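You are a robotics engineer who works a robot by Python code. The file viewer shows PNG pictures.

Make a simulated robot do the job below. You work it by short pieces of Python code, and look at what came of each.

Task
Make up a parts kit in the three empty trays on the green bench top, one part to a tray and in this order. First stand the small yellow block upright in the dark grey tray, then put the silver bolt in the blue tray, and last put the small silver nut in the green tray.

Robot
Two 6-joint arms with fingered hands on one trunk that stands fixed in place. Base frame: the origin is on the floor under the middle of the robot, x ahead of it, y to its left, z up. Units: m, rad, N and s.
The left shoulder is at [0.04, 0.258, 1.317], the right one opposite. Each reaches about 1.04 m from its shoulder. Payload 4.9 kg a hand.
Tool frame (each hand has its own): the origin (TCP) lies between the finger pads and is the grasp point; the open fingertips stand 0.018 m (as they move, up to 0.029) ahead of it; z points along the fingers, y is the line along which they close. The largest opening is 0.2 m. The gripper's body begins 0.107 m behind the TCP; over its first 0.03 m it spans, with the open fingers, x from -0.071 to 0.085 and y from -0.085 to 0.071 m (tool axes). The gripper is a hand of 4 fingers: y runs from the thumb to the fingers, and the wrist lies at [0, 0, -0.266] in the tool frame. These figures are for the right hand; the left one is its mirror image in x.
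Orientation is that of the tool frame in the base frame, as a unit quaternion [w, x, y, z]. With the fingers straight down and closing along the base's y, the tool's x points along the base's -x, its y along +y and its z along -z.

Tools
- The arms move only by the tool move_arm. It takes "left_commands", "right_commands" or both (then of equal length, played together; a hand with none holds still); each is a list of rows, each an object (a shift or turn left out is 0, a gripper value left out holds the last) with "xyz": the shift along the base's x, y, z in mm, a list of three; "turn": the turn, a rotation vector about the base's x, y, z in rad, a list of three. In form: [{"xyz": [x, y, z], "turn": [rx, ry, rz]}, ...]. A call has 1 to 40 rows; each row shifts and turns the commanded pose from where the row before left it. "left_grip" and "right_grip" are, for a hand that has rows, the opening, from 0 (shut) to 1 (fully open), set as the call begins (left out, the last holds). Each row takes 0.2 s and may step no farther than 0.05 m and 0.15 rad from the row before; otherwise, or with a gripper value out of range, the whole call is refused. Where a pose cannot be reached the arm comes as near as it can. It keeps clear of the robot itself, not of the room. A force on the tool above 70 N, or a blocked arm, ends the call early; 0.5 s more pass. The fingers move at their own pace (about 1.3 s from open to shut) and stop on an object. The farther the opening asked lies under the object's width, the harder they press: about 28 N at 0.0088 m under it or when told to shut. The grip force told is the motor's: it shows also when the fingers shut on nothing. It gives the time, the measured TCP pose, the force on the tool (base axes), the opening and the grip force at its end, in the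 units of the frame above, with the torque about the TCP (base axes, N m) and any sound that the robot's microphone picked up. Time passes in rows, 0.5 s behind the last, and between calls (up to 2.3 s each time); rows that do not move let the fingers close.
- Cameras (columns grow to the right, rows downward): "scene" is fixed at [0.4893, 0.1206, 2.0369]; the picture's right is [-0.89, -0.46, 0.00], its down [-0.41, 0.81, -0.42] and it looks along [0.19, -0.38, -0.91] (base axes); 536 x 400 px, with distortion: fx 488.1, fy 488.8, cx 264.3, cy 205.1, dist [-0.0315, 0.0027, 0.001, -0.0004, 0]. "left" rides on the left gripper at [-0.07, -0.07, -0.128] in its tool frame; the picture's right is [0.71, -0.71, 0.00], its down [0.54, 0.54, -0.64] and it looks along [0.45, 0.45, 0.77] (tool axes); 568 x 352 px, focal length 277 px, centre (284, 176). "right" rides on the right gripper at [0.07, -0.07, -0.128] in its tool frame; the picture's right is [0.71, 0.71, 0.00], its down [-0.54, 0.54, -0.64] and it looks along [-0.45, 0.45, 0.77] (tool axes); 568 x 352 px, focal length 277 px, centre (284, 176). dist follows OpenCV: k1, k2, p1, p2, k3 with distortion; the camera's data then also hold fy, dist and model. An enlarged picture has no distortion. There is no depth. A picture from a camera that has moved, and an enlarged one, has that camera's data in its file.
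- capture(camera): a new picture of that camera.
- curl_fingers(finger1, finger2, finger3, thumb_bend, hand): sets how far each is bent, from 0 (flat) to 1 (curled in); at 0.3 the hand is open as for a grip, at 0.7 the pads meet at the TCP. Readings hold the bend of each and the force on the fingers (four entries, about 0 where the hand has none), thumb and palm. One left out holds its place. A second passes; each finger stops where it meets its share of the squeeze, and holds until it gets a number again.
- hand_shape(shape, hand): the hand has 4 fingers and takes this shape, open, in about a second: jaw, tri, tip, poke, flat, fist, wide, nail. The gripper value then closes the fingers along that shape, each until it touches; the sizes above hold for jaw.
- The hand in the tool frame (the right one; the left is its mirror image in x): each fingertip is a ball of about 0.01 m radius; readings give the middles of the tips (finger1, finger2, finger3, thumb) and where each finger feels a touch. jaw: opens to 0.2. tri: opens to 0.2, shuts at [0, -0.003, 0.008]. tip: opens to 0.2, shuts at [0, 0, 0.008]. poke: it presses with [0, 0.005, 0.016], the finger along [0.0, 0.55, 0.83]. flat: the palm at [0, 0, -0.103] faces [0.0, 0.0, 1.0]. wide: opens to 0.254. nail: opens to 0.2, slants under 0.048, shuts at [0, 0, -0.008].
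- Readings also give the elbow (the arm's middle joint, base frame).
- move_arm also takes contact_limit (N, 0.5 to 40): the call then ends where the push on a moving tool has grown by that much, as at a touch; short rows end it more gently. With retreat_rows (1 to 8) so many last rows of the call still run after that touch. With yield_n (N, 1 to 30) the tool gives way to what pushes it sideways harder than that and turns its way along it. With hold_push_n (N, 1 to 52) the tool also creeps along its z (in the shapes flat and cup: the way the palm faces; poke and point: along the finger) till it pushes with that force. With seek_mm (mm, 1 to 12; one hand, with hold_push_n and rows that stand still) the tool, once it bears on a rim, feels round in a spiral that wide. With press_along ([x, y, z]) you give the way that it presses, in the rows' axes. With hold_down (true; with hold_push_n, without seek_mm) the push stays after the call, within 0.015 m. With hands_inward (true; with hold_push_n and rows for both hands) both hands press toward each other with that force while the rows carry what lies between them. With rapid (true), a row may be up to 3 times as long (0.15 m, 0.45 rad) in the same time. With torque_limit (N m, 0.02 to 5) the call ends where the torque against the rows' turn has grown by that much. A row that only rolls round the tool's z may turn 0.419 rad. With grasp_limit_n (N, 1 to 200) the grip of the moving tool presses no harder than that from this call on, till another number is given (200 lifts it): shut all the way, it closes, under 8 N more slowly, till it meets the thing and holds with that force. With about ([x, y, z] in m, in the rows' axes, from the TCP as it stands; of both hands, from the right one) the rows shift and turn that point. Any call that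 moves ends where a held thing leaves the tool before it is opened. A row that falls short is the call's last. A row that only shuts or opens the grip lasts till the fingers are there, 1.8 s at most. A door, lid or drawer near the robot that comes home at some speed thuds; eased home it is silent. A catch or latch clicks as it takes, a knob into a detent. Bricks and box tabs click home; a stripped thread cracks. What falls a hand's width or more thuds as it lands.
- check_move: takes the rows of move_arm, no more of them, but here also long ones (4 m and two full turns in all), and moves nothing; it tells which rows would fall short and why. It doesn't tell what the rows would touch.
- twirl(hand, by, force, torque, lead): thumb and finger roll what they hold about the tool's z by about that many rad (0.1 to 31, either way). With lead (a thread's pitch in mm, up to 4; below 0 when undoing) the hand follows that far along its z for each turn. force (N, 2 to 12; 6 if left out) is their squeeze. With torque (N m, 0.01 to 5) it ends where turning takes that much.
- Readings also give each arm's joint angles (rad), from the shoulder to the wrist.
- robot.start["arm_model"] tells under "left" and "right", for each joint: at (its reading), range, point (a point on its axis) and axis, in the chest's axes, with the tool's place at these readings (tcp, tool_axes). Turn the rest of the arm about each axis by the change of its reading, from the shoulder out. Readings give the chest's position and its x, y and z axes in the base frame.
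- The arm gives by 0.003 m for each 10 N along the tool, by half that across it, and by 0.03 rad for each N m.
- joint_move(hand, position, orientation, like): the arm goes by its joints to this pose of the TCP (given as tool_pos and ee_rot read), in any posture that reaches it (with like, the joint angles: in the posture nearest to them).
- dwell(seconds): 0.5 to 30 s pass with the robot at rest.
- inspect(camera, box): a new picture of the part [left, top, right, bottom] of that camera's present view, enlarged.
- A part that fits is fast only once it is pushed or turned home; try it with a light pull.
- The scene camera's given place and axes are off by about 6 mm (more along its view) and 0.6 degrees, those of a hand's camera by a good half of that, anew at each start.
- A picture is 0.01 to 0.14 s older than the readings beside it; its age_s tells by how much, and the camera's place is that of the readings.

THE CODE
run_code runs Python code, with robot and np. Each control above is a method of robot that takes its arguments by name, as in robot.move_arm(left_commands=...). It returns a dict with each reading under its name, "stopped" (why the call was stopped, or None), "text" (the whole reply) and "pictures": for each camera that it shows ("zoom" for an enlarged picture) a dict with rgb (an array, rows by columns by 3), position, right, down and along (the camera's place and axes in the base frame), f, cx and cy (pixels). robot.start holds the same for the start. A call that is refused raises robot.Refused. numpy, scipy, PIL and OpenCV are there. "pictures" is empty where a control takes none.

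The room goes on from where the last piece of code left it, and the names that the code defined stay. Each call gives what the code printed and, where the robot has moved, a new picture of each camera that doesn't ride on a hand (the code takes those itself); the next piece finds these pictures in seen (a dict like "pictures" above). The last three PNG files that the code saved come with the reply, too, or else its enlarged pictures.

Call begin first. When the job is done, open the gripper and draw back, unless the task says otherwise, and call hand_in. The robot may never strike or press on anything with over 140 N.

Request:
begin()

```text
The code runs in /workdir/runs/start0.
time_s: 0.0
left_tool_pos: [0.4432, 0.4055, 1.1271]
left_ee_rot: [0.0, -0.001, 1.0, 0.0]
left_force: [0.6, -0.2, -0.5]
left_torque: [0.0, -0.05, -0.02]
left_opening: 0.1998
left_grip_force: 0.1
left_shape: jaw
left_bend: [0.3, 0.3, 0.3, 0.3]
left_finger forces: [0.1, 0.1, 0.1, 0.1, 0.0, 0.0]
left_fingertips: [[-0.1098, -0.0008, 0.0085], [-0.0004, 0.1101, 0.0085], [0.1104, 0.0, 0.0075], [-0.0002, -0.1104, 0.0073]]
left_joint angles: [-0.134, 2.288, 0.0, 2.114, -1.354, 1.3, -1.484]
left_elbow: [0.1033, 0.5414, 1.5564]
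right_tool_pos: [0.4736, -0.5392, 1.1261]
right_ee_rot: [0.0, 0.204, 0.979, 0.0]
right_force: [0.7, 0.2, 0.0]
right_torque: [0.02, 0.03, -0.01]
right_opening: 0.1999
right_grip_force: 0.0
right_shape: jaw
right_bend: [0.3, 0.3, 0.3, 0.3]
right_finger forces: [0.0, 0.1, 0.1, 0.1, 0.0, 0.0]
right_fingertips: [[0.1096, 0.0013, 0.0087], [0.0002, 0.1091, 0.0084], [-0.1094, -0.0005, 0.0073], [0.0001, -0.1098, 0.0073]]
right_joint angles: [-0.087, 1.953, 0.0, 1.831, -1.724, 1.665, 1.723]
right_elbow: [0.0845, -0.6037, 1.4504]
chest position: [0.0014, 0.0001, 1.317]
chest axes: [[1.0, 0.0, 0.0], [0.0, 1.0, 0.0], [0.0, 0.0, 1.0]]
at 0 s; pictures: scene
```

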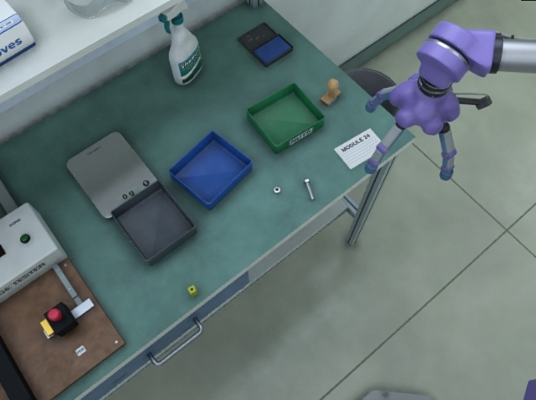

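```python
import numpy as np, cv2
from PIL import Image
print(robot.start.keys())
print(robot.start['arm_model'])
sc=robot.start['pictures']['scene']
print({k:v for k,v in sc.items() if k!='rgb'})
def save(p,name,s=1):
    im=Image.fromarray(p['rgb'] if isinstance(p,dict) else p)
    if s!=1: im=im.resize((int(im.width*s),int(im.height*s)),Image.LANCZOS)
    im.save(name)
save(sc,'a.png',2.5)
l=robot.capture(camera='left'); r=robot.capture(camera='right')
save(l['pictures']['left'],'l.png',2);save(r['pictures']['right'],'r.png',2)
print({k:v for k,v in l['pictures']['left'].items() if k!='rgb'})
```

```text
dict_keys(['stopped', 'text', 'time_s', 'left_tool_pos', 'left_ee_rot', 'left_force', 'left_torque', 'left_opening', 'left_grip_force', 'left_shape', 'left_bend', 'left_finger forces', 'left_fingertips', 'left_joint angles', 'left_elbow', 'right_tool_pos', 'right_ee_rot', 'right_force', 'right_torque', 'right_opening', 'right_grip_force', 'right_shape', 'right_bend', 'right_finger forces', 'right_fingertips', 'right_joint angles', 'right_elbow', 'chest position', 'chest axes', 'pictures', 'arm_model'])
{'left': {'at': [-0.13387, 2.28795, 0.0, 2.11359, -1.35455, 1.3001, -1.48301], 'range': [[-1.15192, 2.96706], [-0.40143, 2.56563], [0.0, 0.0], [0.03491, 2.51327], [-2.86234, 2.86234], [-2.86234, 2.86234], [-3.00197, 3.00197]], 'point': [[0.04, 0.1816, 0.0], [0.04, 0.2581, 0.0], [0.0498, 0.3425, 0.0729], [0.1052, 0.5393, 0.2387], [0.2267, 0.5109, 0.1974], [0.444, 0.4056, 0.0754], [0.444, 0.4056, 0.0204]], 'axis': [[0.0, -1.0, 0.0], [0.9911, 0.0, -0.1334], [0.0, 0.0, 0.0], [-0.1005, 0.6573, -0.7469], [-0.8033, 0.3893, 0.4507], [0.076, 0.8626, 0.5002], [0.0001, 0.0, 1.0]], 'slides': [False, False, False, False, False, False, False], 'tcp': [0.444, 0.4056, -0.1903], 'tool_axes':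 [[-1.0, 0.0, 0.0001], [0.0, 1.0, 0.0], [-0.0001, 0.0, -1.0]]}, 'right': {'at': [-0.08744, 1.9532, 0.0, 1.82998, -1.72386, 1.66487, 1.72281], 'range': [[-1.15192, 2.96706], [-0.40143, 2.56563], [0.0, 0.0], [0.03491, 2.51327], [-2.86234, 2.86234], [-2.86234, 2.86234], [-3.00197, 3.00197]], 'point': [[0.04, -0.1817, 0.0], [0.04, -0.2581, 0.0], [0.0437, -0.362, 0.0416], [0.0848, -0.6043, 0.1358], [0.2157, -0.6034, 0.124], [0.474, -0.5391, 0.0754], [0.474, -0.5391, 0.0204]], 'axis': [[0.0, -1.0, 0.0], [-0.9962, 0.0, 0.0873], [0.0, 0.0, 0.0], [0.081, 0.3731, 0.9242], [0.9546, 0.2378, -0.1796], [0.2213, 0.8372, -0.5002], [0.0, 0.0, -1.0]], 'slides': [False, False, False, False, False, False, False], 'tcp': [0.474, -0.5391, -0.1903], 'tool_axes': [[-0.917, 0.399, 0.0], [0.399, 0.917, 0.0], [0.0, 0.0, -1.0]]}}
{'position': array([0.4893, 0.1206, 2.0369]), 'right': array([-0.8904, -0.4551,  0.    ]), 'down': array([-0.4127,  0.8075, -0.4214]), 'along': array([ 0.1918, -0.3752, -0.9069]), 'f': 488.1, 'cx': 264.3, 'cy': 205.1, 'fy': 488.8, 'dist': array([-0.0315,  0.0027,  0.001 , -0.0004,  0.    ]), 'model': 'radial', 'age_s': 0.115}
{'position': array([0.5155, 0.3359, 1.2533]), 'right': array([-7.081e-01, -7.061e-01,  7.000e-04]), 'down': array([-0.5403,  0.5426,  0.6432]), 'along': array([-0.4544,  0.455 , -0.7658]), 'f': 277.2, 'cx': 284.0, 'cy': 176.0, 'age_s': 0.133}
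at 0 s; pictures: a.png, l.png, r.png
```

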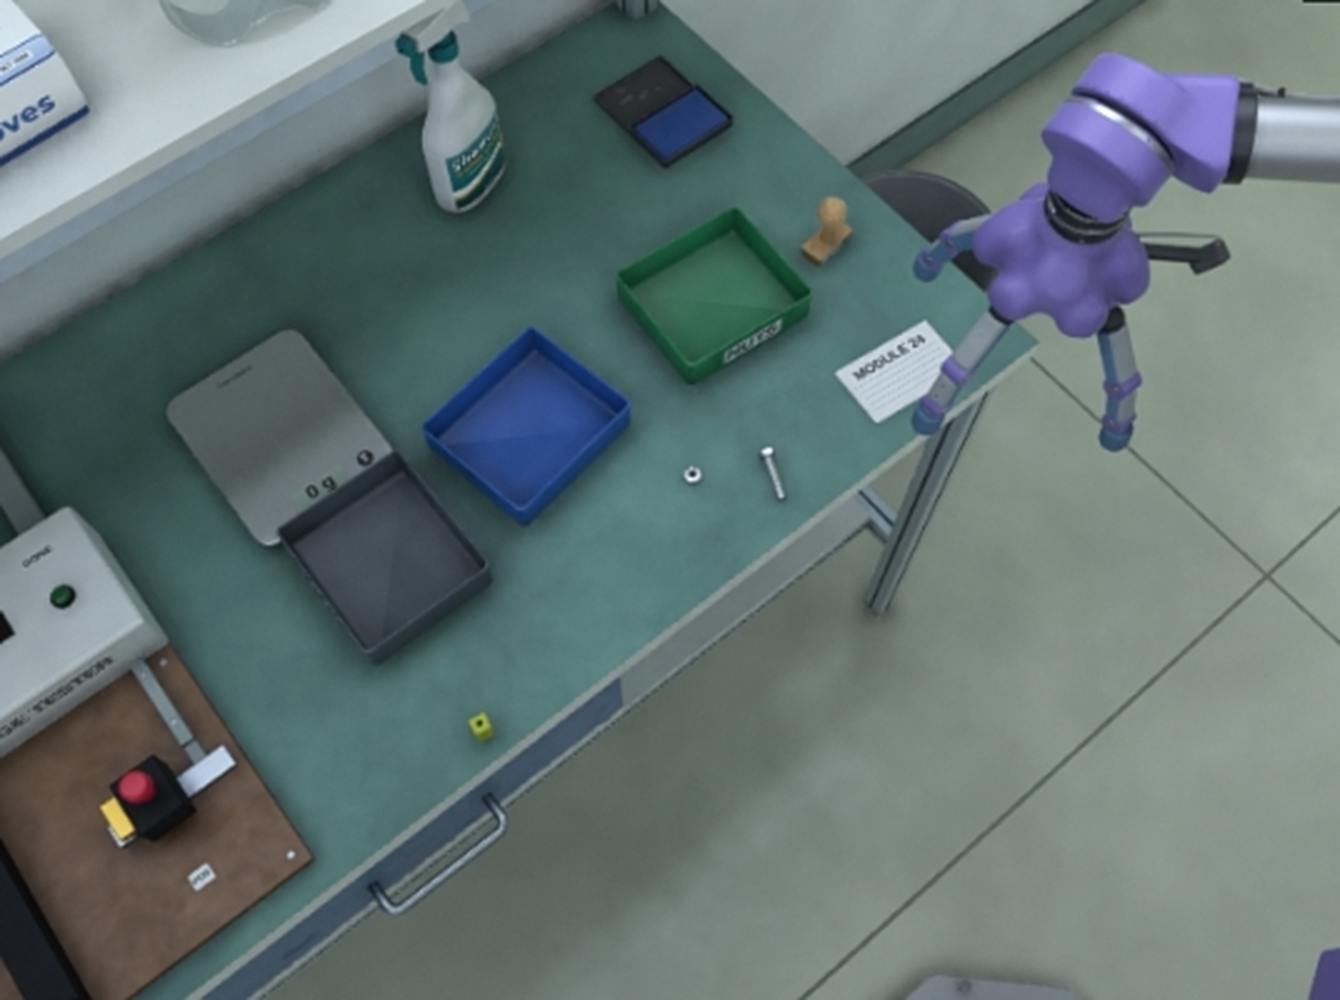

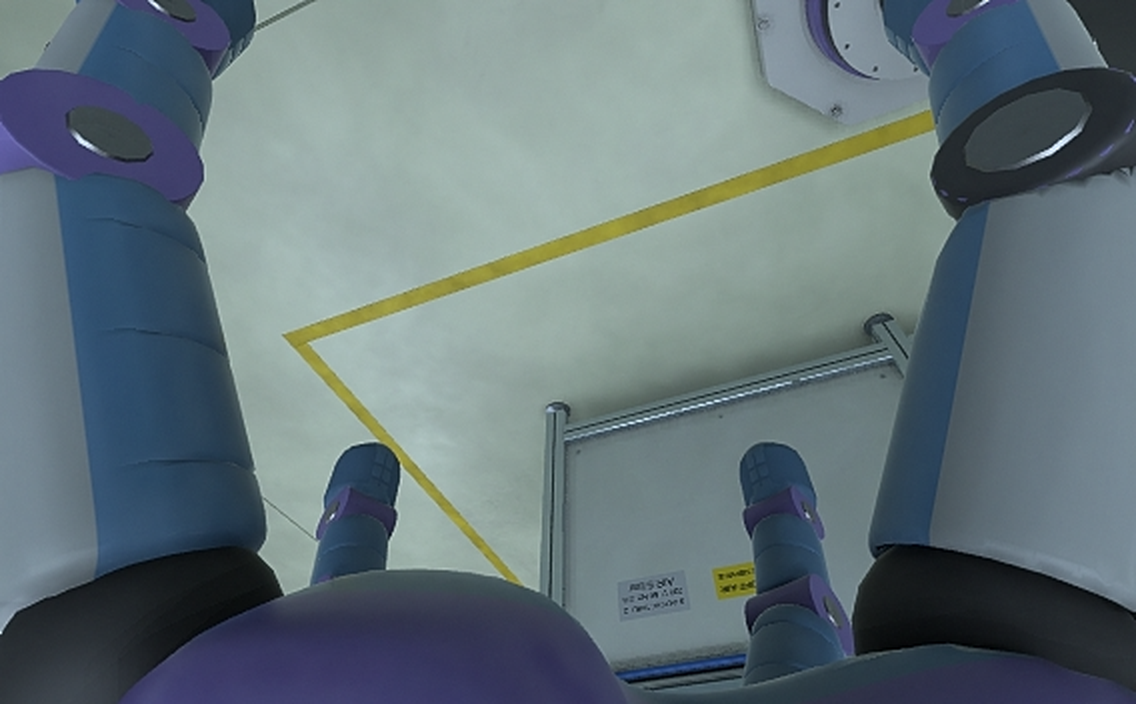

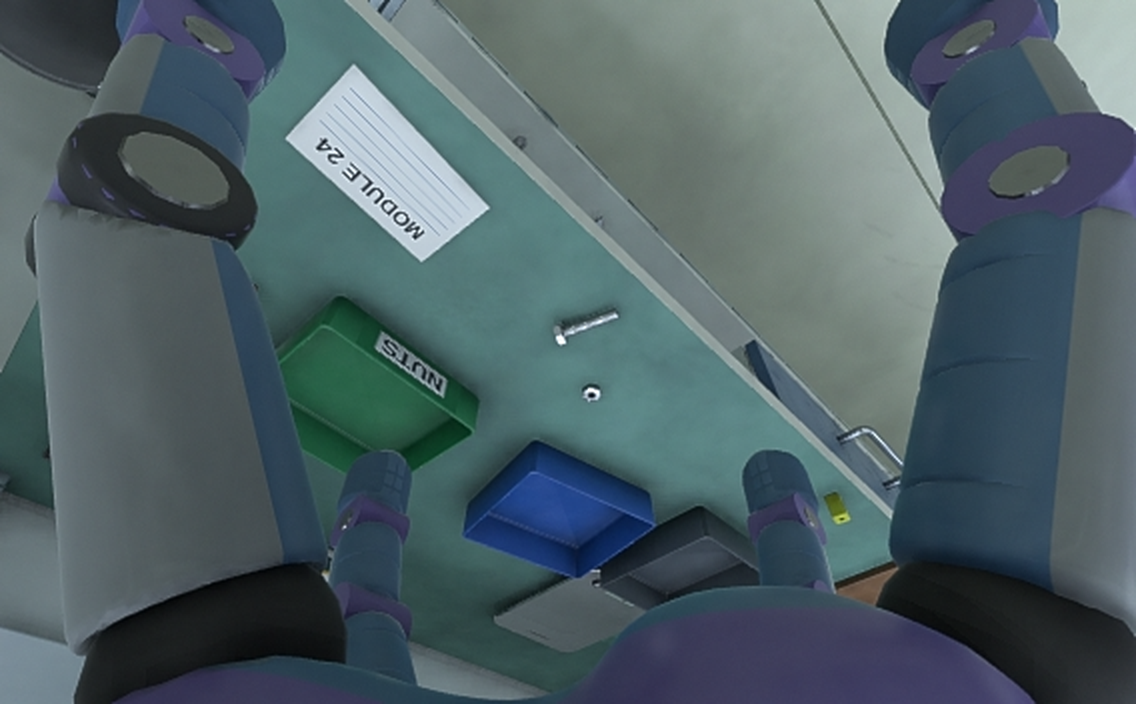

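```python
def ray(p,u,v):
    if 'dist' in p and p.get('dist') is not None:
        K=np.array([[p['f'],0,p['cx']],[0,p.get('fy',p['f']),p['cy']],[0,0,1]])
        x,y=cv2.undistortPoints(np.array([[[u,v]]],float),K,np.array(p['dist'],float))[0,0]
    else:
        x=(u-p['cx'])/p['f'];y=(v-p['cy'])/p.get('fy',p['f'])
    d=np.array(p['along'])+x*np.array(p['right'])+y*np.array(p['down'])
    return np.array(p['position']),d/np.linalg.norm(d)
def onz(p,u,v,z):
    o,d=ray(p,u,v); return o+d*(z-o[2])/d[2]
def tri(obs):
    A=np.zeros((3,3));b=np.zeros(3);rs=[ray(*o) for o in obs]
    for o,d in rs:
        M=np.eye(3)-np.outer(d,d);A+=M;b+=M@o
    x=np.linalg.solve(A,b)
    return x,[float(np.linalg.norm(np.cross(x-o,d))) for o,d in rs]
def proj(p,X):
    d=np.array(X)-p['position']; z=d@p['along']
    return np.array([p['cx']+p['f']*(d@p['right'])/z,p['cy']+p.get('fy',p['f'])*(d@p['down'])/z])
np.set_printoptions(precision=4,suppress=True)
R0=r['pictures']['right']
print('nut',tri([(sc,692/2.5,474/2.5),(R0,591/2,393/2)]))
print('bolt head',tri([(sc,768/2.5,453/2.5),(R0,560/2,335/2)]))
print('bolt tip',tri([(sc,782/2.5,497/2.5),(R0,617/2,314/2)]))
print('block top',tri([(sc,479/2.5,722/2.5),(R0,841/2,518/2)]))
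print('card corner',tri([(sc,836/2.5,374/2.5),(R0,422/2,261/2)]))
print('card corner',tri([(sc,877/2.5,421/2.5),(R0,489/2,208/2)]))
z1=robot.inspect(camera='scene',box=[170,270,215,310])['pictures']['zoom'];save(z1,'z1.png')
z2=robot.inspect(camera='scene',box=[260,165,330,215])['pictures']['zoom'];save(z2,'z2.png')
z3=robot.inspect(camera='right',box=[390,230,450,280])['pictures']['zoom'];save(z3,'z3.png')
print(z1['rgb'].shape,{k:v for k,v in z1.items() if k!='rgb'})
```

```text
nut (array([ 0.7257, -0.4171,  0.8688]), [0.0020515349736736576, 0.0020515349736737218])
bolt head (array([ 0.6628, -0.4729,  0.8776]), [0.0016927194881908234, 0.0016927194881908266])
bolt tip (array([ 0.6279, -0.4346,  0.8726]), [0.002026867974441061, 0.002026867974441165])
block top (array([ 0.7866, -0.0774,  0.8877]), [0.0006699573082427189, 0.0006699573082427851])
card corner (array([ 0.6381, -0.6003,  0.8711]), [0.0019828749966182345, 0.001982874996618344])
card corner (array([ 0.5735, -0.5635,  0.8752]), [0.0023595124068599076, 0.002359512406859848])
(396, 536, 3) {'position': array([0.4893, 0.1206, 2.0369]), 'right': array([-0.8904, -0.4551,  0.    ]), 'down': array([-0.4127,  0.8075, -0.4214]), 'along': array([ 0.1918, -0.3752, -0.9069]), 'f': 4811.1, 'cx': 976.3, 'cy': -639.1, 'age_s': 0.115}
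at 0 s; pictures: z1.png, z2.png, z3.png
```

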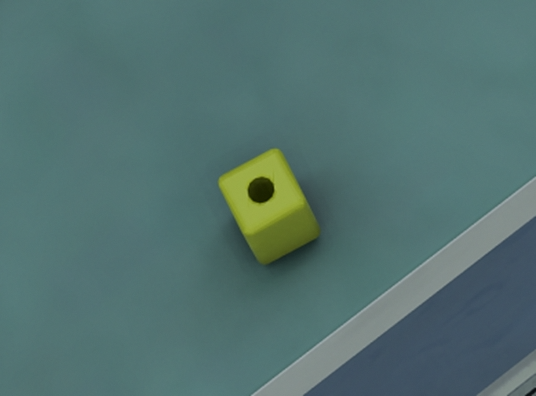

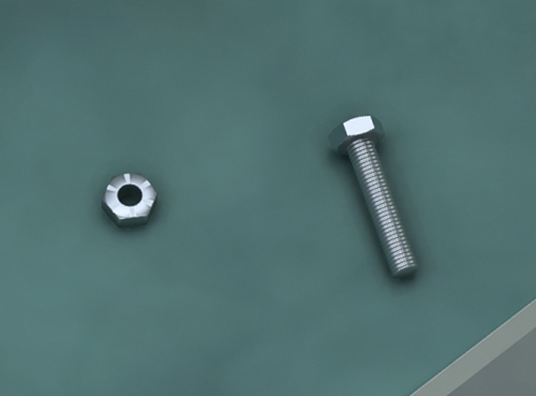

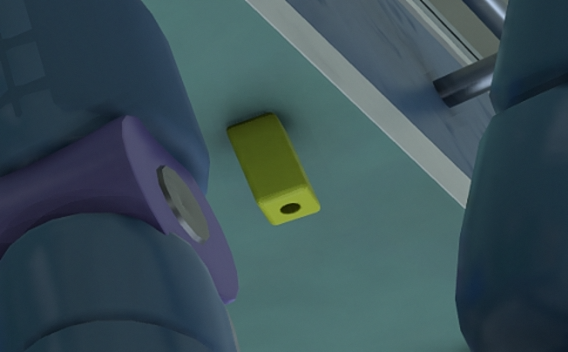

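```python
print('hole',tri([(z1,261,189),(z3,290,208)]))
for a in [(219,179),(278,148),(307,202),(248,235)]: print(onz(z1,*a,0.889))
for a in [(264,265),(320,236)]: print('bottom',onz(z1,*a,0.862))
T={'grey':[(277,531),(396,452),(491,567),(373,652)],'blue':[(424,427),(531,328),(629,403),(523,510)],'green':[(617,276),(734,208),(810,289),(691,366)]}
for k,v in T.items():
    P=np.array([onz(sc,a/2.5,b/2.5,0.90) for a,b in v]);print(k,P,P.mean(0),np.linalg.norm(P-np.roll(P,1,0),axis=1))
print('blue corner',tri([(sc,629/2.5,403/2.5),(R0,466/2,535/2)]),tri([(sc,523/2.5,510/2.5),(R0,653/2,525/2)]))
for a in [(1035,345),(620,675),(200,990),(660,10)]: print(onz(sc,a[0]/2.5,a[1]/2.5,0.865))
z4=robot.inspect(camera='scene',box=[90,160,220,280])['pictures']['zoom'];save(z4,'z1.png',2)
z5=robot.inspect(camera='scene',box=[160,70,340,220])['pictures']['zoom'];save(z5,'z2.png',2)
z6=robot.inspect(camera='right',box=[220,200,400,330])['pictures']['zoom'];save(z6,'z3.png',2)
```

```text
hole (array([ 0.786 , -0.0769,  0.8889]), [4.131378776448532e-05, 4.131378776439333e-05])
[ 0.7964 -0.0744  0.889 ]
[ 0.7875 -0.0877  0.889 ]
[ 0.7744 -0.0792  0.889 ]
[ 0.783  -0.0657  0.889 ]
bottom [ 0.7825 -0.0654  0.862 ]
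bottom [ 0.7738 -0.078   0.862 ]
grey [[ 1.07   -0.1529  0.9   ]
 [ 1.0101 -0.2857  0.9   ]
 [ 0.8546 -0.2184  0.9   ]
 [ 0.912  -0.0884  0.9   ]] [ 0.9617 -0.1864  0.9   ] [0.1707 0.1457 0.1694 0.1421]
blue [[ 0.9996 -0.3246  0.9   ]
 [ 0.96   -0.4849  0.9   ]
 [ 0.8191 -0.4497  0.9   ]
 [ 0.8573 -0.2881  0.9   ]] [ 0.909  -0.3868  0.9   ] [0.1469 0.1651 0.1453 0.1661]
green [[ 0.908  -0.5898  0.9   ]
 [ 0.8317 -0.7369  0.9   ]
 [ 0.7064 -0.6731  0.9   ]
 [ 0.7805 -0.5214  0.9   ]] [ 0.8066 -0.6303  0.9   ] [0.1447 0.1657 0.1407 0.1688]
blue corner (array([ 0.8277, -0.4642,  0.9502]), [0.03977553283669601, 0.03977553283669573]) (array([ 0.8557, -0.2863,  0.9045]), [0.00018713010459340707, 0.00018713010459364896])
[ 0.4541 -0.7448  0.865 ]
[ 0.6922 -0.187   0.865 ]
[0.8916 0.247  0.865 ]
[ 1.0705 -1.0145  0.865 ]
at 0 s; pictures: z1.png, z2.png, z3.png
```

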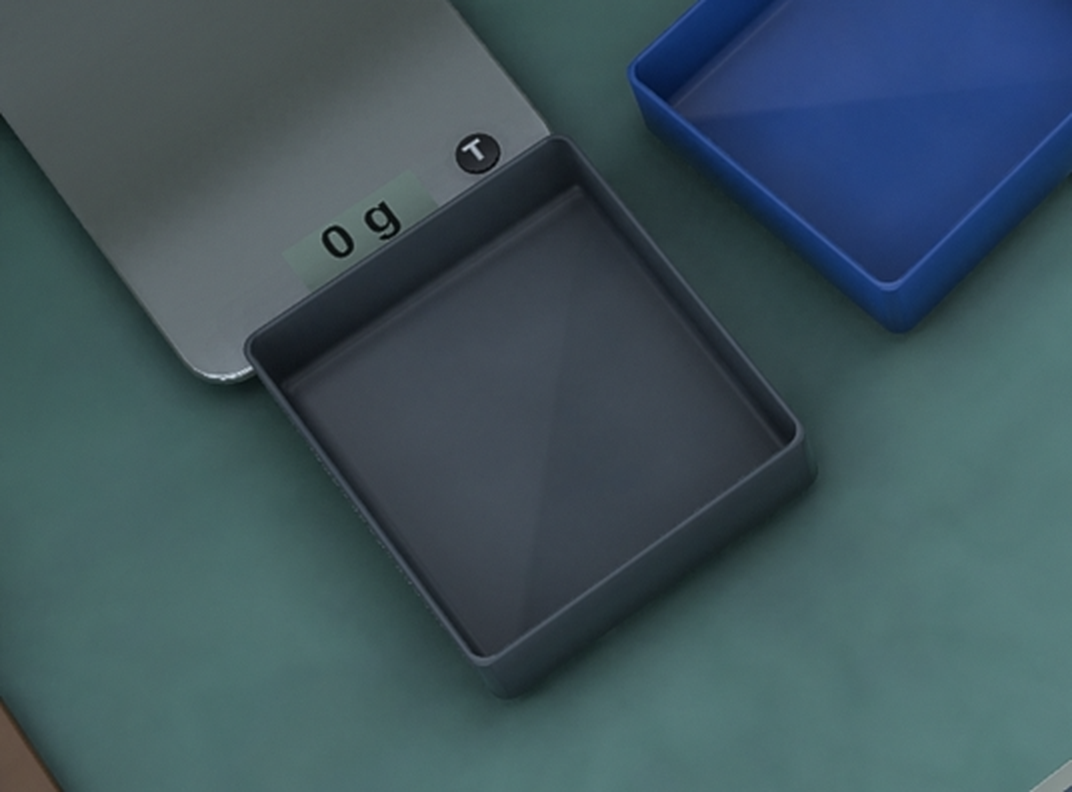

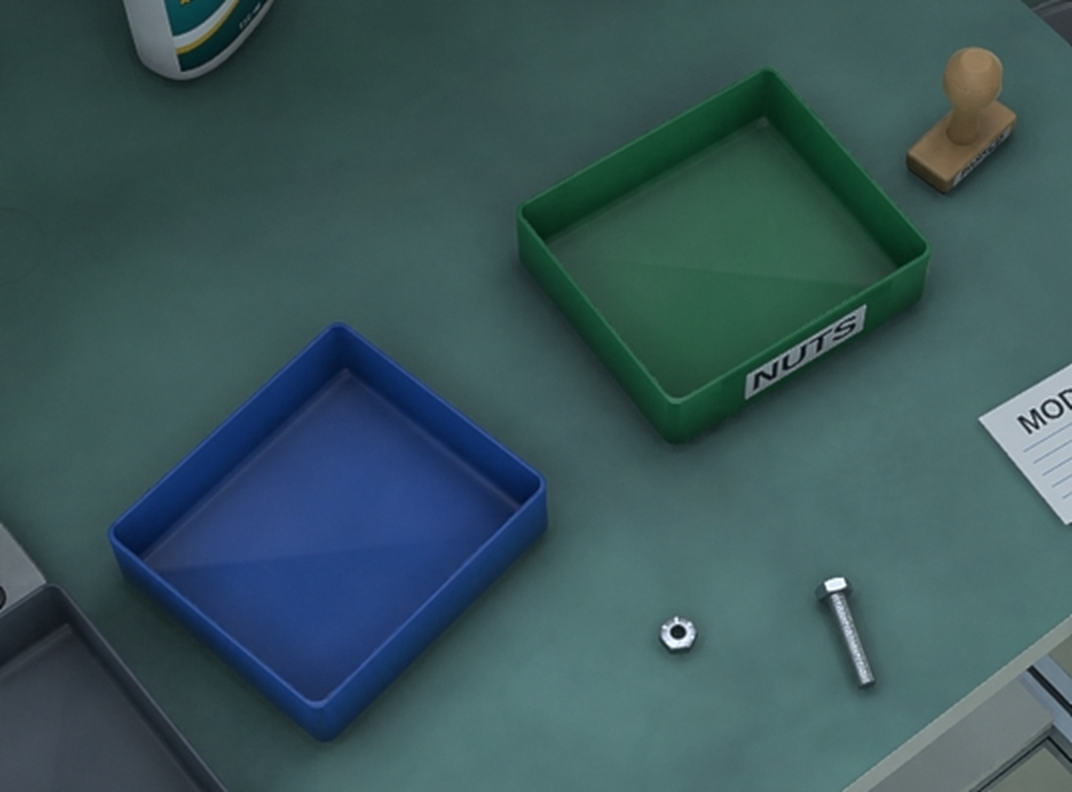

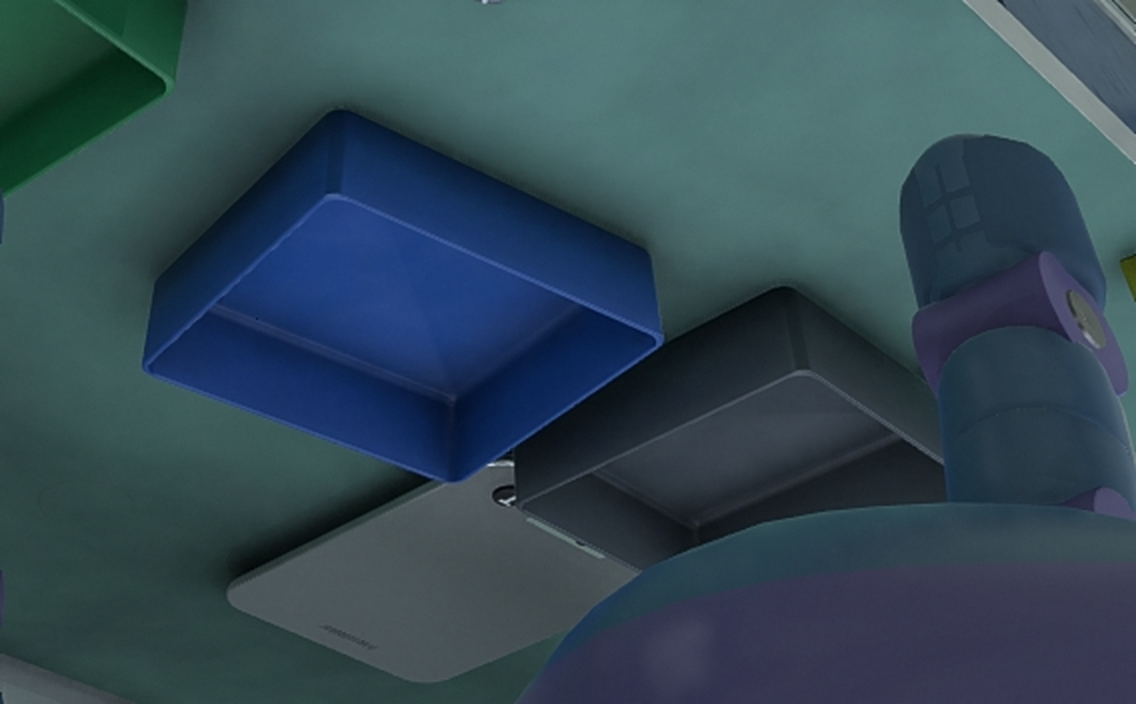

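```python
def show(o,keys=('right_tool_pos','right_ee_rot','right_force','right_opening','right_grip_force','right_shape','right_bend','right_finger forces','right_fingertips','stopped')):
    for k in keys: print(' ',k,o.get(k))
ims=[]
for s in ['tip','nail','tri','fist','flat']:
    o=robot.hand_shape(shape=s,hand='right');print(s);show(o,('right_opening','right_bend','right_fingertips'))
    ims.append(robot.inspect(camera='scene',box=[336,20,536,220])['pictures']['zoom']['rgb'])
print(o['text'])
o=robot.hand_shape(shape='jaw',hand='right')
ims.append(robot.inspect(camera='scene',box=[336,20,536,220])['pictures']['zoom']['rgb'])
save(np.vstack([np.hstack(ims[:3]),np.hstack(ims[3:])]),'a.png')
```

```text
tip
  right_opening 0.1999
  right_bend [0.0, 0.3, 0.0, 0.3]
  right_fingertips [[0.1438, 0.0002, -0.0116], [0.0002, 0.1091, 0.0084], [-0.1437, 0.0006, -0.0114], [0.0001, -0.1098, 0.0073]]
nail
  right_opening 0.1995
  right_bend [0.0, 0.3, 0.0, 0.3]
  right_fingertips [[0.1453, 0.0006, -0.0112], [0.0002, 0.1091, 0.0084], [-0.145, -0.0002, -0.0125], [0.0001, -0.1098, 0.0073]]
tri
  right_opening 0.1999
  right_bend [0.28, 0.3, 0.28, 0.3]
  right_fingertips [[0.1134, 0.0003, 0.0078], [0.0002, 0.1091, 0.0084], [-0.1132, 0.0001, 0.0074], [0.0001, -0.1098, 0.0073]]
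fist
  right_opening 0.0
  right_bend [0.95, 0.81, 0.9, 1.0]
  right_fingertips [[-0.0161, 0.0073, -0.0492], [0.0006, -0.0095, -0.0164], [0.0163, -0.0082, -0.0364], [0.0001, 0.0132, -0.0649]]
flat
  right_opening 0.1954
  right_bend [0.63, 0.53, 0.62, 0.89]
  right_fingertips [[0.0199, 0.0111, 0.0147], [0.0044, 0.0444, 0.0208], [-0.0217, 0.0002, 0.0165], [-0.0003, 0.04, -0.0269]]
time_s: 5.2
left_tool_pos: [0.4432, 0.4055, 1.1271]
left_ee_rot: [0.0, -0.001, 1.0, 0.0]
left_force: [-0.1, 0.9, 0.7]
left_torque: [-0.01, 0.02, -0.01]
left_opening: 0.1998
left_grip_force: 0.1
left_shape: jaw
left_bend: [0.3, 0.3, 0.3, 0.3]
left_finger forces: [0.0, 0.0, 0.0, 0.0, 0.0, 0.1]
left_fingertips: [[-0.1098, -0.0008, 0.0085], [-0.0004, 0.1101, 0.0085], [0.1104, 0.0, 0.0075], [-0.0002, -0.1104, 0.0073]]
left_joint angles: [-0.134, 2.288, 0.0, 2.114, -1.354, 1.3, -1.484]
left_elbow: [0.1033, 0.5414, 1.5564]
right_tool_pos: [0.4736, -0.5392, 1.126]
right_ee_rot: [0.0, 0.204, 0.979, 0.0]
right_force: [0.1, 0.3, -0.4]
right_torque: [-0.04, -0.01, 0.0]
right_opening: 0.1954
right_grip_force: 0.1
right_shape: flat
right_bend: [0.63, 0.53, 0.62, 0.89]
right_finger forces: [0.0, 0.0, 0.0, 0.0, 0.0, 0.0]
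right_fingertips: [[0.0199, 0.0111, 0.0147], [0.0044, 0.0444, 0.0208], [-0.0217, 0.0002, 0.0165], [-0.0003, 0.04, -0.0269]]
right_joint angles: [-0.087, 1.953, 0.0, 1.831, -1.724, 1.665, 1.723]
right_elbow: [0.0845, -0.6037, 1.4504]
chest position: [0.0014, 0.0001, 1.317]
chest axes: [[1.0, 0.0, 0.0], [0.0, 1.0, 0.0], [0.0, 0.0, 1.0]]
at 6 s; pictures: scene, a.png
```

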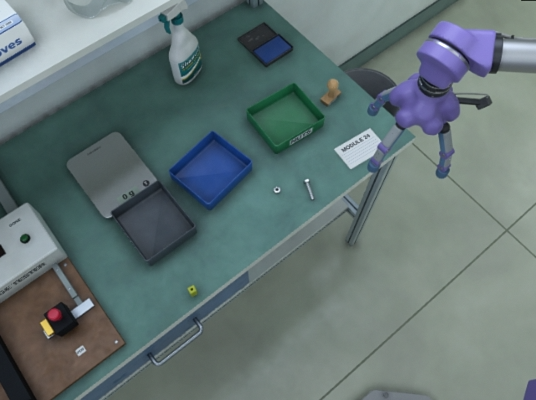

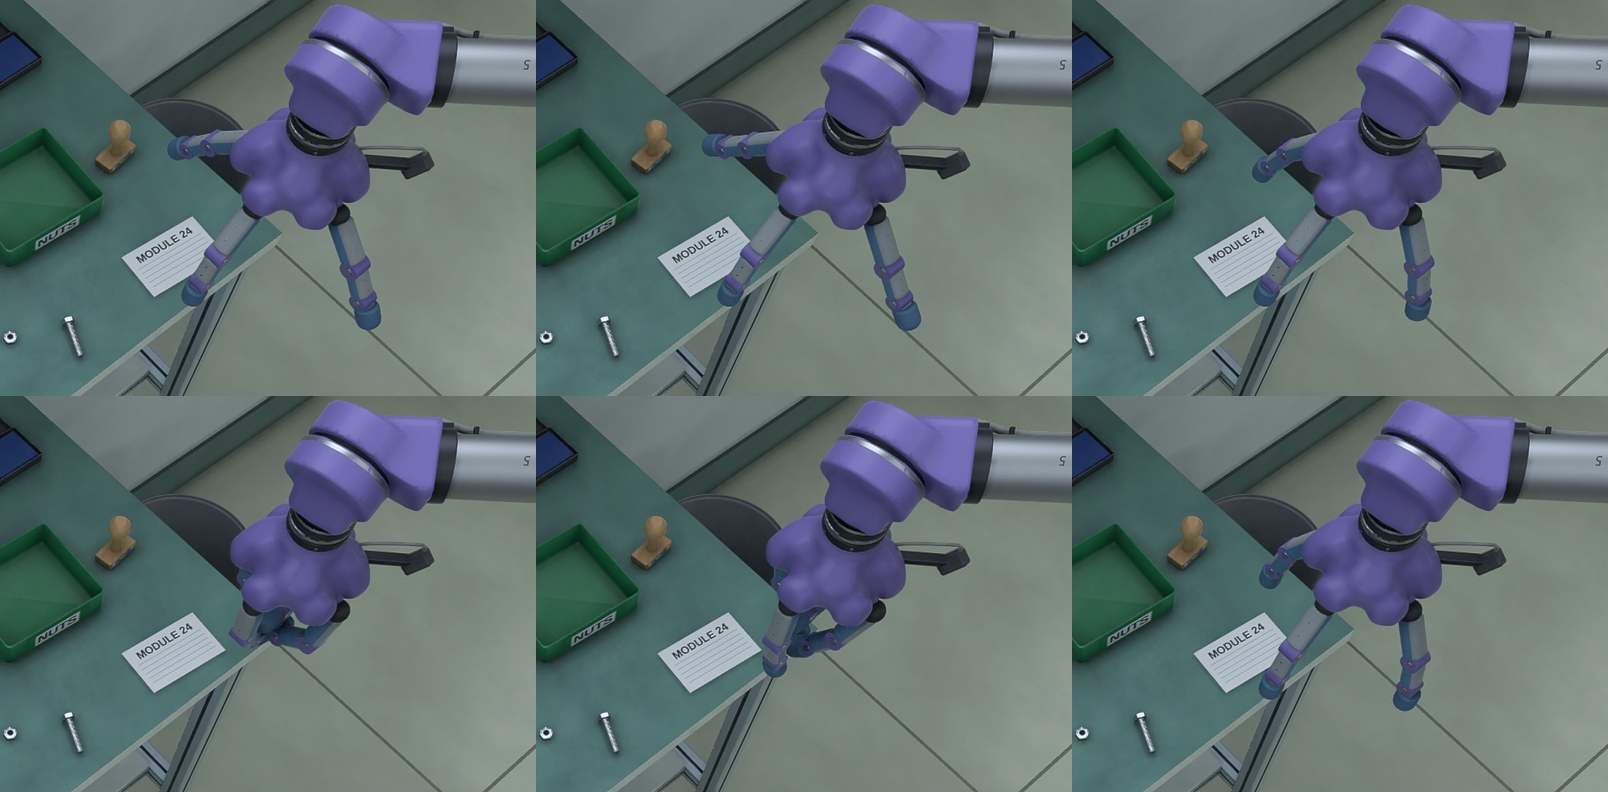

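```python
from scipy.spatial.transform import Rotation as Rot
def q2R(q): return Rot.from_quat([q[1],q[2],q[3],q[0]]).as_matrix()
def R2q(R):
    q=Rot.from_matrix(R).as_quat(); return [q[3],q[0],q[1],q[2]]
for b in [0.5,0.6,0.65,0.7,0.75,0.8,0.9,1.0]:
    o=robot.curl_fingers(finger1=b,hand='right'); print(b,o['right_bend'],o['right_fingertips'][0])
o=robot.curl_fingers(finger3=1.0,hand='right'); show(o)
for b in [0.55,0.6,0.63,0.66,0.7]:
    o=robot.curl_fingers(finger2=b,thumb_bend=b,hand='right'); print(b,o['right_bend'],o['right_fingertips'],o['right_opening'],o['right_finger forces'])
save(robot.capture(camera='right')['pictures']['right'],'r.png',2)
save(robot.inspect(camera='scene',box=[376,60,506,190])['pictures']['zoom'],'a.png',2)
```

```text
0.5 [0.45, 0.3, 0.3, 0.31] [0.0705, -0.0001, 0.0124]
0.6 [0.6, 0.3, 0.3, 0.32] [0.0359, 0.0002, 0.0081]
0.65 [0.65, 0.3, 0.3, 0.32] [0.0224, -0.0001, 0.0081]
0.7 [0.7, 0.3, 0.3, 0.32] [0.0097, 0.0003, 0.0083]
0.75 [0.75, 0.3, 0.3, 0.32] [-0.0011, 0.0003, 0.0003]
0.8 [0.8, 0.3, 0.3, 0.32] [-0.0098, 0.0001, -0.01]
0.9 [0.89, 0.3, 0.3, 0.32] [-0.022, -0.0002, -0.0318]
1.0 [1.0, 0.3, 0.3, 0.32] [-0.0257, 0.0004, -0.0571]
  right_tool_pos [0.4737, -0.5392, 1.126]
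  right_ee_rot [0.0, 0.204, 0.979, 0.0]
  right_force [0.5, -0.5, 0.4]
  right_opening 0.1155
  right_grip_force 0.0
  right_shape fingers
  right_bend [1.0, 0.3, 0.52, 0.32]
  right_finger forces [0.0, 0.0, 0.0, 0.0, 0.0, 0.1]
  right_fingertips [[-0.026, 0.0002, -0.0577], [0.0, 0.1091, 0.0079], [-0.0517, -0.0001, 0.0131], [-0.0002, -0.1098, 0.008]]
  stopped None
0.55 [1.0, 0.5, 0.82, 0.55] [[-0.026, 0.0002, -0.0577], [0.0, 0.0579, 0.0136], [0.0058, 0.0, -0.0182], [-0.0006, -0.047, 0.0088]] 0.07 [0.0, 0.1, 0.1, 0.1, 0.1, 0.0]
0.6 [1.0, 0.6, 0.88, 0.6] [[-0.0262, -0.0005, -0.0612], [0.0, 0.0346, 0.0088], [0.0155, 0.0002, -0.0312], [-0.0003, -0.0308, 0.0045]] 0.0628 [0.0, 0.1, 0.0, 0.0, 0.0, 0.1]
0.63 [1.0, 0.63, 0.88, 0.64] [[-0.0262, -0.0005, -0.0612], [-0.0003, 0.027, 0.008], [0.0155, 0.0002, -0.0312], [0.0001, -0.0228, 0.0049]] 0.0596 [0.1, 0.0, 0.1, 0.1, 0.0, 0.0]
0.66 [1.0, 0.66, 0.88, 0.67] [[-0.0262, -0.0005, -0.0612], [0.0003, 0.02, 0.0092], [0.0155, 0.0002, -0.0312], [-0.0008, -0.015, 0.0042]] 0.0575 [0.0, 0.2, 0.0, 0.0, 0.0, 0.1]
0.7 [1.0, 0.69, 0.88, 0.7] [[-0.0262, -0.0005, -0.0612], [-0.0002, 0.0105, 0.0082], [0.0155, 0.0002, -0.0312], [-0.0002, -0.0062, 0.0051]] 0.0563 [0.0, 0.0, 0.0, 0.1, 0.1, 0.0]
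at 21 s; pictures: scene, r.png, a.png
```

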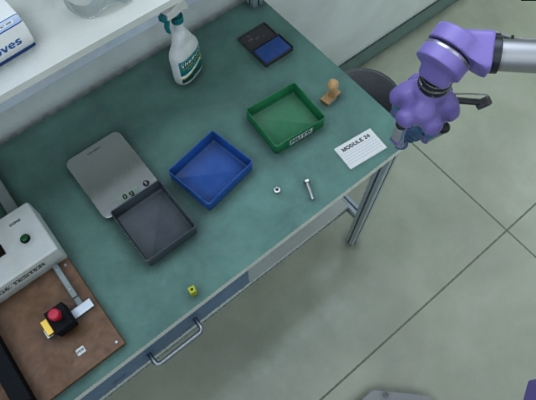

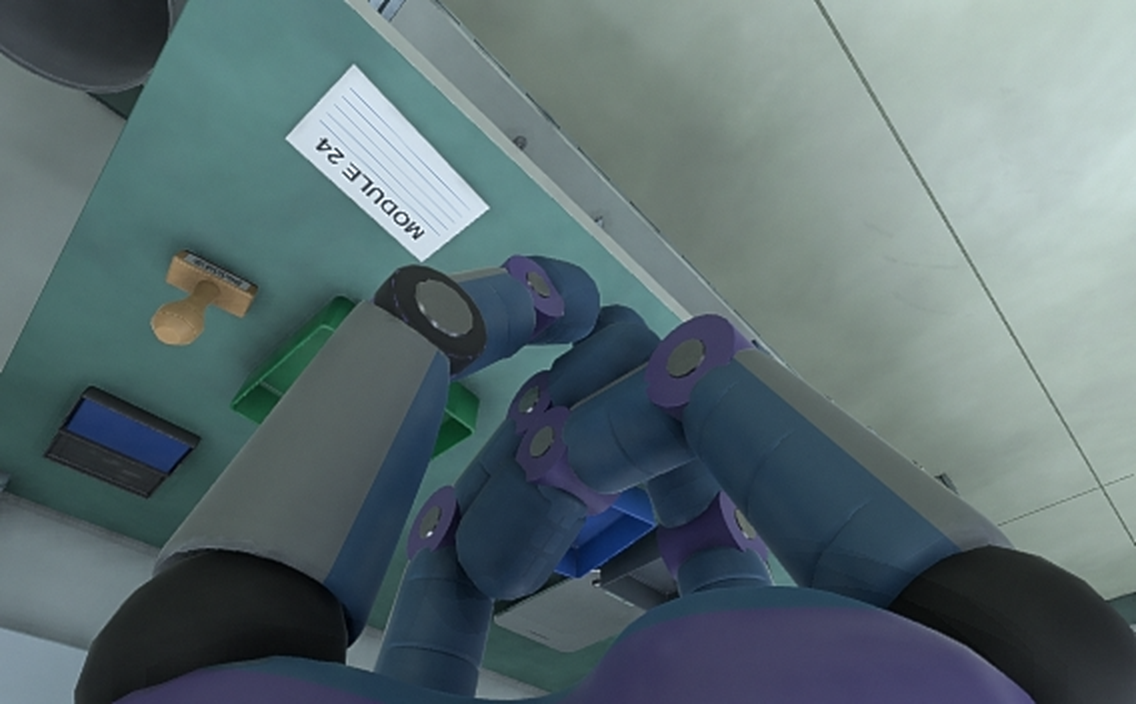

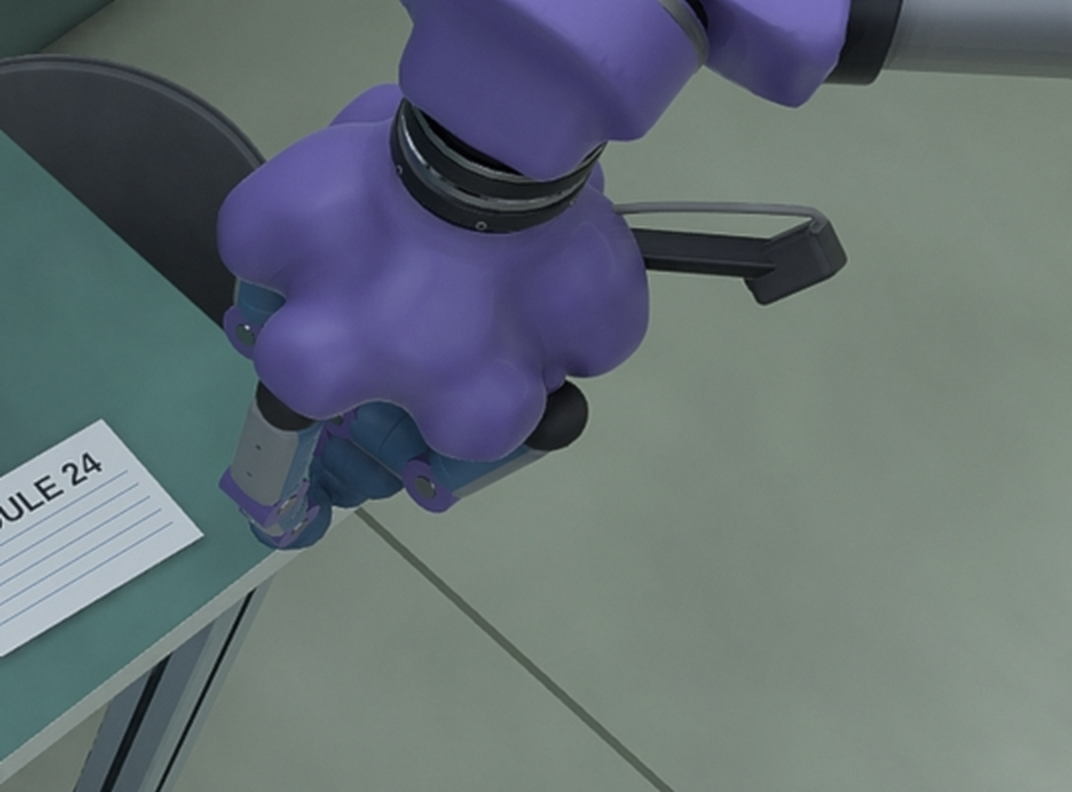

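```python
o=robot.hand_shape(shape='tip',hand='right'); show(o)
AM=robot.start['arm_model']['right']; CH=np.array(robot.start['chest position'])
def fk(q):
    Rm=np.eye(3);t=np.zeros(3)
    pts=[]
    for i in range(7):
        ax=np.array(AM['axis'][i]);p=np.array(AM['point'][i])
        pts.append(Rm@p+t+CH)
        if np.linalg.norm(ax)<.5: continue
        Ri=Rot.from_rotvec(ax/np.linalg.norm(ax)*(q[i]-AM['at'][i])).as_matrix()
        t=t+Rm@(p-Ri@p);Rm=Rm@Ri
    return Rm@np.array(AM['tcp'])+t+CH, Rm@np.array(AM['tool_axes']).T, pts
for e in [0.035,0.1,0.2,0.3,0.4,0.5,0.6,0.8]:
    q=list(AM['at']);q[3]=e
    p,Rm,pts=fk(q);print(e,np.linalg.norm(pts[5]-pts[1]))
def lean(th,az,roll=0):
    # tool z leans th deg from straight down toward azimuth az; tool y horizontal
    Rd=np.diag([-1.,1,-1])
    return Rot.from_euler('z',az,degrees=True).as_matrix()@Rot.from_euler('y',-th,degrees=True).as_matrix()@Rd@Rot.from_euler('z',roll,degrees=True).as_matrix()
def state():
    return robot.capture(camera='right')
def rows_to(p0,R0_,p1,R1,step=0.03,astep=0.1,n=None):
    rv=Rot.from_matrix(R1@R0_.T).as_rotvec();d=np.array(p1)-np.array(p0)
    if n is None: n=max(1,int(np.ceil(max(np.linalg.norm(d)/step,np.linalg.norm(rv)/astep))))
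    return [{'xyz':list(map(float,d/n*1000)),'turn':list(map(float,rv/n))} for _ in range(n)]
p0=np.array(o['right_tool_pos']);Rc=q2R(o['right_ee_rot'])
for tgt,th,az in [((0.92,-0.19,0.893),25,4),((0.92,-0.19,0.893),30,4),((0.92,-0.19,0.893),35,4),((0.786,-0.077,0.89),30,-33)]:
    c=robot.check_move(right_commands=rows_to(p0,Rc,tgt,lean(th,az),n=10));print(tgt,th,az,c['text'])
```

```text
right_tool_pos [0.4736, -0.5392, 1.1261]
  right_ee_rot [0.0, 0.204, 0.979, 0.0]
  right_force [0.4, -0.7, -0.6]
  right_opening 0.1913
  right_grip_force 0.1
  right_shape tip
  right_bend [0.0, 0.31, 0.12, 0.32]
  right_finger forces [0.2, 0.1, 0.0, 0.0, 0.1, 0.0]
  right_fingertips [[0.1398, -0.0003, -0.0091], [-0.0008, 0.1063, 0.0107], [-0.1363, 0.0003, -0.0057], [0.0004, -0.1058, 0.0091]]
  stopped None
0.035 0.7720327718605634
0.1 0.7733180069931677
0.2 0.7737018772174905
0.3 0.7721538600647052
0.4 0.7686778366296303
0.5 0.7632825221377134
0.6 0.7559814449194696
0.8 0.7357399742403556
(0.92, -0.19, 0.893) 25 4 right hand would fall short: row 3, 4, 5, 6, 7, 8, 9, 10 (row 3: joint 2 at its end (1 is at the shoulder); short by 0.028 m and 0.035 rad; no clear posture reaches the last pose from here; it does with the tool turned by [0.035, -0.524, 0.0] rad about the base axes)
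right fingertips at the last pose, as now bent (base frame): [[0.789, -0.199, 0.842], [0.916, -0.082, 0.885], [1.041, -0.182, 0.957], [0.931, -0.298, 0.885]]
(0.92, -0.19, 0.893) 30 4 right hand would fall short: row 3, 4, 5, 6, 7, 8, 9, 10 (row 3: joint 2 at its end (1 is at the shoulder); short by 0.022 m and 0.017 rad; another posture of the arm reaches the last pose)
right fingertips at the last pose, as now bent (base frame): [[0.792, -0.199, 0.831], [0.917, -0.081, 0.886], [1.036, -0.182, 0.97], [0.932, -0.299, 0.887]]
(0.92, -0.19, 0.893) 35 4 right hand would fall short: row 3, 4, 5, 6, 7, 8, 9, 10 (row 3: joint 2 at its end (1 is at the shoulder); short by 0.018 m and 0.017 rad; another posture of the arm reaches the last pose)
right fingertips at the last pose, as now bent (base frame): [[0.797, -0.199, 0.821], [0.917, -0.081, 0.886], [1.03, -0.182, 0.982], [0.932, -0.299, 0.887]]
(0.786, -0.077, 0.89) 30 -33 right hand would fall short: row 3, 4, 5, 6, 7, 8, 9, 10 (row 3: joint 2 at its end (1 is at the shoulder); short by 0.035 m and 0.035 rad; no clear posture reaches the last pose from here; it does with the tool turned by [0.471, 0.14, 0.192] rad about the base axes)
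right fingertips at the last pose, as now bent (base frame): [[0.676, -0.006, 0.829], [0.849, 0.012, 0.883], [0.886, -0.142, 0.971], [0.73, -0.172, 0.884]]
at 22 s; pictures: scene
```

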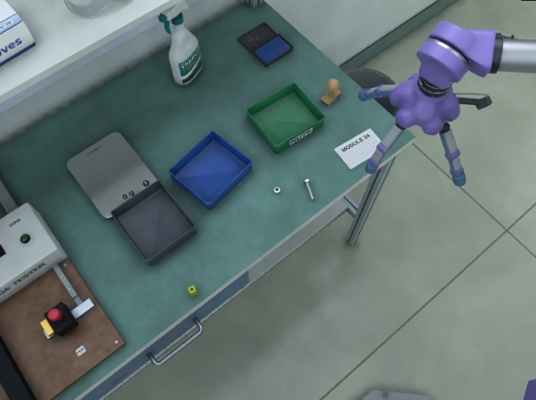

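```python
from scipy.optimize import least_squares
LO=np.array([a for a,b in AM['range']]);HI=np.array([b for a,b in AM['range']])
IDX=[0,1,3,4,5,6]
def full(x):
    q=np.zeros(7);q[IDX]=x;return q
def ik(p,Rm,q0):
    def f(x):
        a,b,_=fk(full(x));return np.r_[a-p,0.3*Rot.from_matrix(b@Rm.T).as_rotvec()]
    s=least_squares(f,np.clip(np.array(q0)[IDX],LO[IDX]+1e-4,HI[IDX]-1e-4),bounds=(LO[IDX],HI[IDX]),max_nfev=80)
    return full(s.x),np.linalg.norm(s.fun)
def allik(p,Rm,n=30,seed=0):
    rng=np.random.default_rng(seed);out=[]
    for i in range(n):
        q,e=ik(np.array(p),Rm,rng.uniform(LO,HI))
        if e<1e-3 and not any(np.abs(q-a).max()<0.05 for a in out): out.append(q)
    return out
for name,tgt,th,az in [('now',(0.4736,-0.5392,1.126),0,-23.5),('grey',(0.92,-0.19,0.893),33,4),('block',(0.786,-0.077,0.89),30,-33),('block',(0.786,-0.077,0.89),30,56),('bolt',(0.645,-0.455,0.87),0,-48),('nut',(0.726,-0.417,0.87),0,0),('blue',(0.88,-0.38,0.88),27,-8),('green',(0.79,-0.62,0.88),22,-25)]:
    print(name,th,az)
    for q in allik(tgt,lean(th,az)): print('   ',q.round(2),'elbow',fk(q)[2][3].round(2))
```

```text
now 0 -23.5
    [ 0.41  1.21  0.    1.84  2.63 -2.86  0.42] elbow [ 0.12 -0.61  1.21]
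    [-0.08  1.93  0.    1.84 -1.75  1.68  1.72] elbow [ 0.08 -0.61  1.45]
    [-0.08  1.93  0.    1.84  2.41 -1.69 -0.4 ] elbow [ 0.08 -0.61  1.45]
grey 33 4
    [ 1.05 -0.08  0.    0.5   2.79  1.13  1.26] elbow [ 0.38 -0.23  1.16]
    [ 1.05 -0.08  0.    0.5   0.27 -1.13 -1.26] elbow [ 0.38 -0.23  1.16]
block 30 -33
block 30 56
    [ 0.75 -0.12  0.    1.04  0.86 -1.76 -1.92] elbow [ 0.32 -0.21  1.07]
bolt 0 -48
    [0.59 0.39 0.   1.27 2.57 2.39 1.39] elbow [ 0.26 -0.4   1.05]
    [ 0.59  0.39  0.    1.27  1.24 -2.39  0.05] elbow [ 0.26 -0.4   1.05]
nut 0 0
    [0.85 0.25 0.   0.88 2.55 2.16 0.66] elbow [ 0.33 -0.35  1.1 ]
    [ 0.85  0.25  0.    0.88  0.92 -2.16 -0.98] elbow [ 0.33 -0.35  1.1 ]
blue 27 -8
    [0.97 0.15 0.   0.62 2.84 1.34 1.22] elbow [ 0.37 -0.31  1.14]
    [ 0.97  0.15  0.    0.62  0.45 -1.34 -1.17] elbow [ 0.37 -0.31  1.14]
green 22 -25
    [ 0.95  0.46  0.    0.59  0.65 -1.43 -1.1 ] elbow [ 0.33 -0.42  1.15]
at 22 s; pictures: none, as the robot has not moved
```

```python
print('bottle',onz(sc,186,76,0.865),'stamp',onz(sc,331,98,0.865))
tgt=(0.66,-0.36,1.13);Rm=lean(25,0)
sols=allik(tgt,Rm)
for q in sols: print(q.round(2),fk(q)[2][3].round(2))
qB=[q for q in sols if q[5]<0 and q[1]<1.2][0]
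qn=np.array(o['right_joint angles'])
for t in np.linspace(0,1,11):
    p,Rr,pts=fk(qn+(qB-qn)*t);print(round(t,1),p,Rr[:,2],pts[3])
```

```text
bottle [ 1.1444 -0.6399  0.865 ] stamp [ 0.7202 -0.7645  0.865 ]
Traceback (most recent call last):
  File "code8", line 6, in <module>
    qB=[q for q in sols if q[5]<0 and q[1]<1.2][0]
       ~~~~~~~~~~~~~~~~~~~~~~~~~~~~~~~~~~~~~~~~^^^
IndexError: list index out of range
at 22 s; pictures: none, as the robot has not moved
```

```python
qn=np.array(o['right_joint angles'])
for tgt,th,az in [((0.66,-0.36,1.08),35,0),((0.70,-0.36,1.05),30,0),((0.70,-0.40,1.10),40,0),((0.70,-0.45,1.10),35,-10),((0.74,-0.3,1.05),33,10)]:
    print(tgt,th,az)
    for q in allik(tgt,lean(th,az)): print('   ',q.round(2),fk(q)[2][3].round(2))
```

```text
(0.66, -0.36, 1.08) 35 0
    [0.45 0.43 0.   1.98 2.78 2.24 0.94] [ 0.22 -0.41  1.03]
    [ 0.45  0.43  0.    1.98  1.24 -2.24 -0.6 ] [ 0.22 -0.41  1.03]
(0.7, -0.36, 1.05) 30 0
    [0.55 0.32 0.   1.78 2.66 2.25 0.83] [ 0.25 -0.38  1.03]
    [ 0.55  0.32  0.    1.78  1.14 -2.25 -0.69] [ 0.25 -0.38  1.03]
(0.7, -0.4, 1.1) 40 0
    [ 0.5   0.52  0.    1.88  1.18 -2.01 -0.75] [ 0.22 -0.44  1.05]
(0.7, -0.45, 1.1) 35 -10
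    [0.57 0.54 0.   1.79 2.84 2.15 1.06] [ 0.24 -0.45  1.07]
    [ 0.57  0.54  0.    1.79  1.2  -2.15 -0.58] [ 0.24 -0.45  1.07]
(0.74, -0.3, 1.05) 33 10
    [0.61 0.19 0.   1.69 2.69 2.13 0.73] [ 0.28 -0.33  1.03]
    [ 0.61  0.19  0.    1.69  1.02 -2.13 -0.95] [ 0.28 -0.33  1.03]
at 22 s; pictures: none, as the robot has not moved
```

```python
qB=np.array([0.5,0.52,0,1.88,1.18,-2.01,-0.75])
for t in np.linspace(0,1,11):
    p,Rr,pts=fk(qn+(qB-qn)*t);print(round(t,1),p,Rr[:,2],pts[3])
try:
    o=robot.joint_move(hand='right',position=[0.70,-0.40,1.10],orientation=[float(v) for v in R2q(lean(40,0))],like=[float(v) for v in qB])
    print(o['text'])
except robot.Refused as e: print('refused',e)
```

```text
0.0 [ 0.4753 -0.5386  1.1267] [-0.      0.0002 -1.    ] [ 0.0861 -0.6042  1.4528]
0.1 [ 0.5482 -0.4621  1.1383] [ 0.2995  0.3307 -0.8949] [ 0.0767 -0.6205  1.4043]
0.2 [ 0.6174 -0.4064  1.1993] [ 0.5725  0.5604 -0.5986] [ 0.0731 -0.6294  1.3536]
0.3 [ 0.6719 -0.3963  1.2855] [ 0.7766  0.5948 -0.2075] [ 0.0756 -0.6307  1.3022]
0.4 [ 0.7077 -0.4355  1.3589] [0.8975 0.4212 0.131 ] [ 0.0843 -0.6243  1.2517]
0.5 [ 0.7281 -0.5029  1.3872] [0.9492 0.1191 0.2911] [ 0.0986 -0.6105  1.2039]
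0.6 [ 0.7395 -0.5635  1.3593] [ 0.9575 -0.1777  0.2272] [ 0.118  -0.5894  1.16  ]
0.7 [ 0.7449 -0.5857  1.2891] [ 0.9371 -0.3488 -0.0118] [ 0.1416 -0.5615  1.1216]
0.8 [ 0.7424 -0.5565  1.2059] [ 0.8836 -0.3434 -0.3184] [ 0.1682 -0.5273  1.0897]
0.9 [ 0.7276 -0.4858  1.138 ] [ 0.7848 -0.1966 -0.5878] [ 0.1966 -0.4877  1.0651]
1.0 [ 0.7006 -0.3979  1.1004] [ 0.6447  0.0031 -0.7645] [ 0.2254 -0.4434  1.0485]
refused it found no way there; nothing moved
at 22 s; pictures: scene
```

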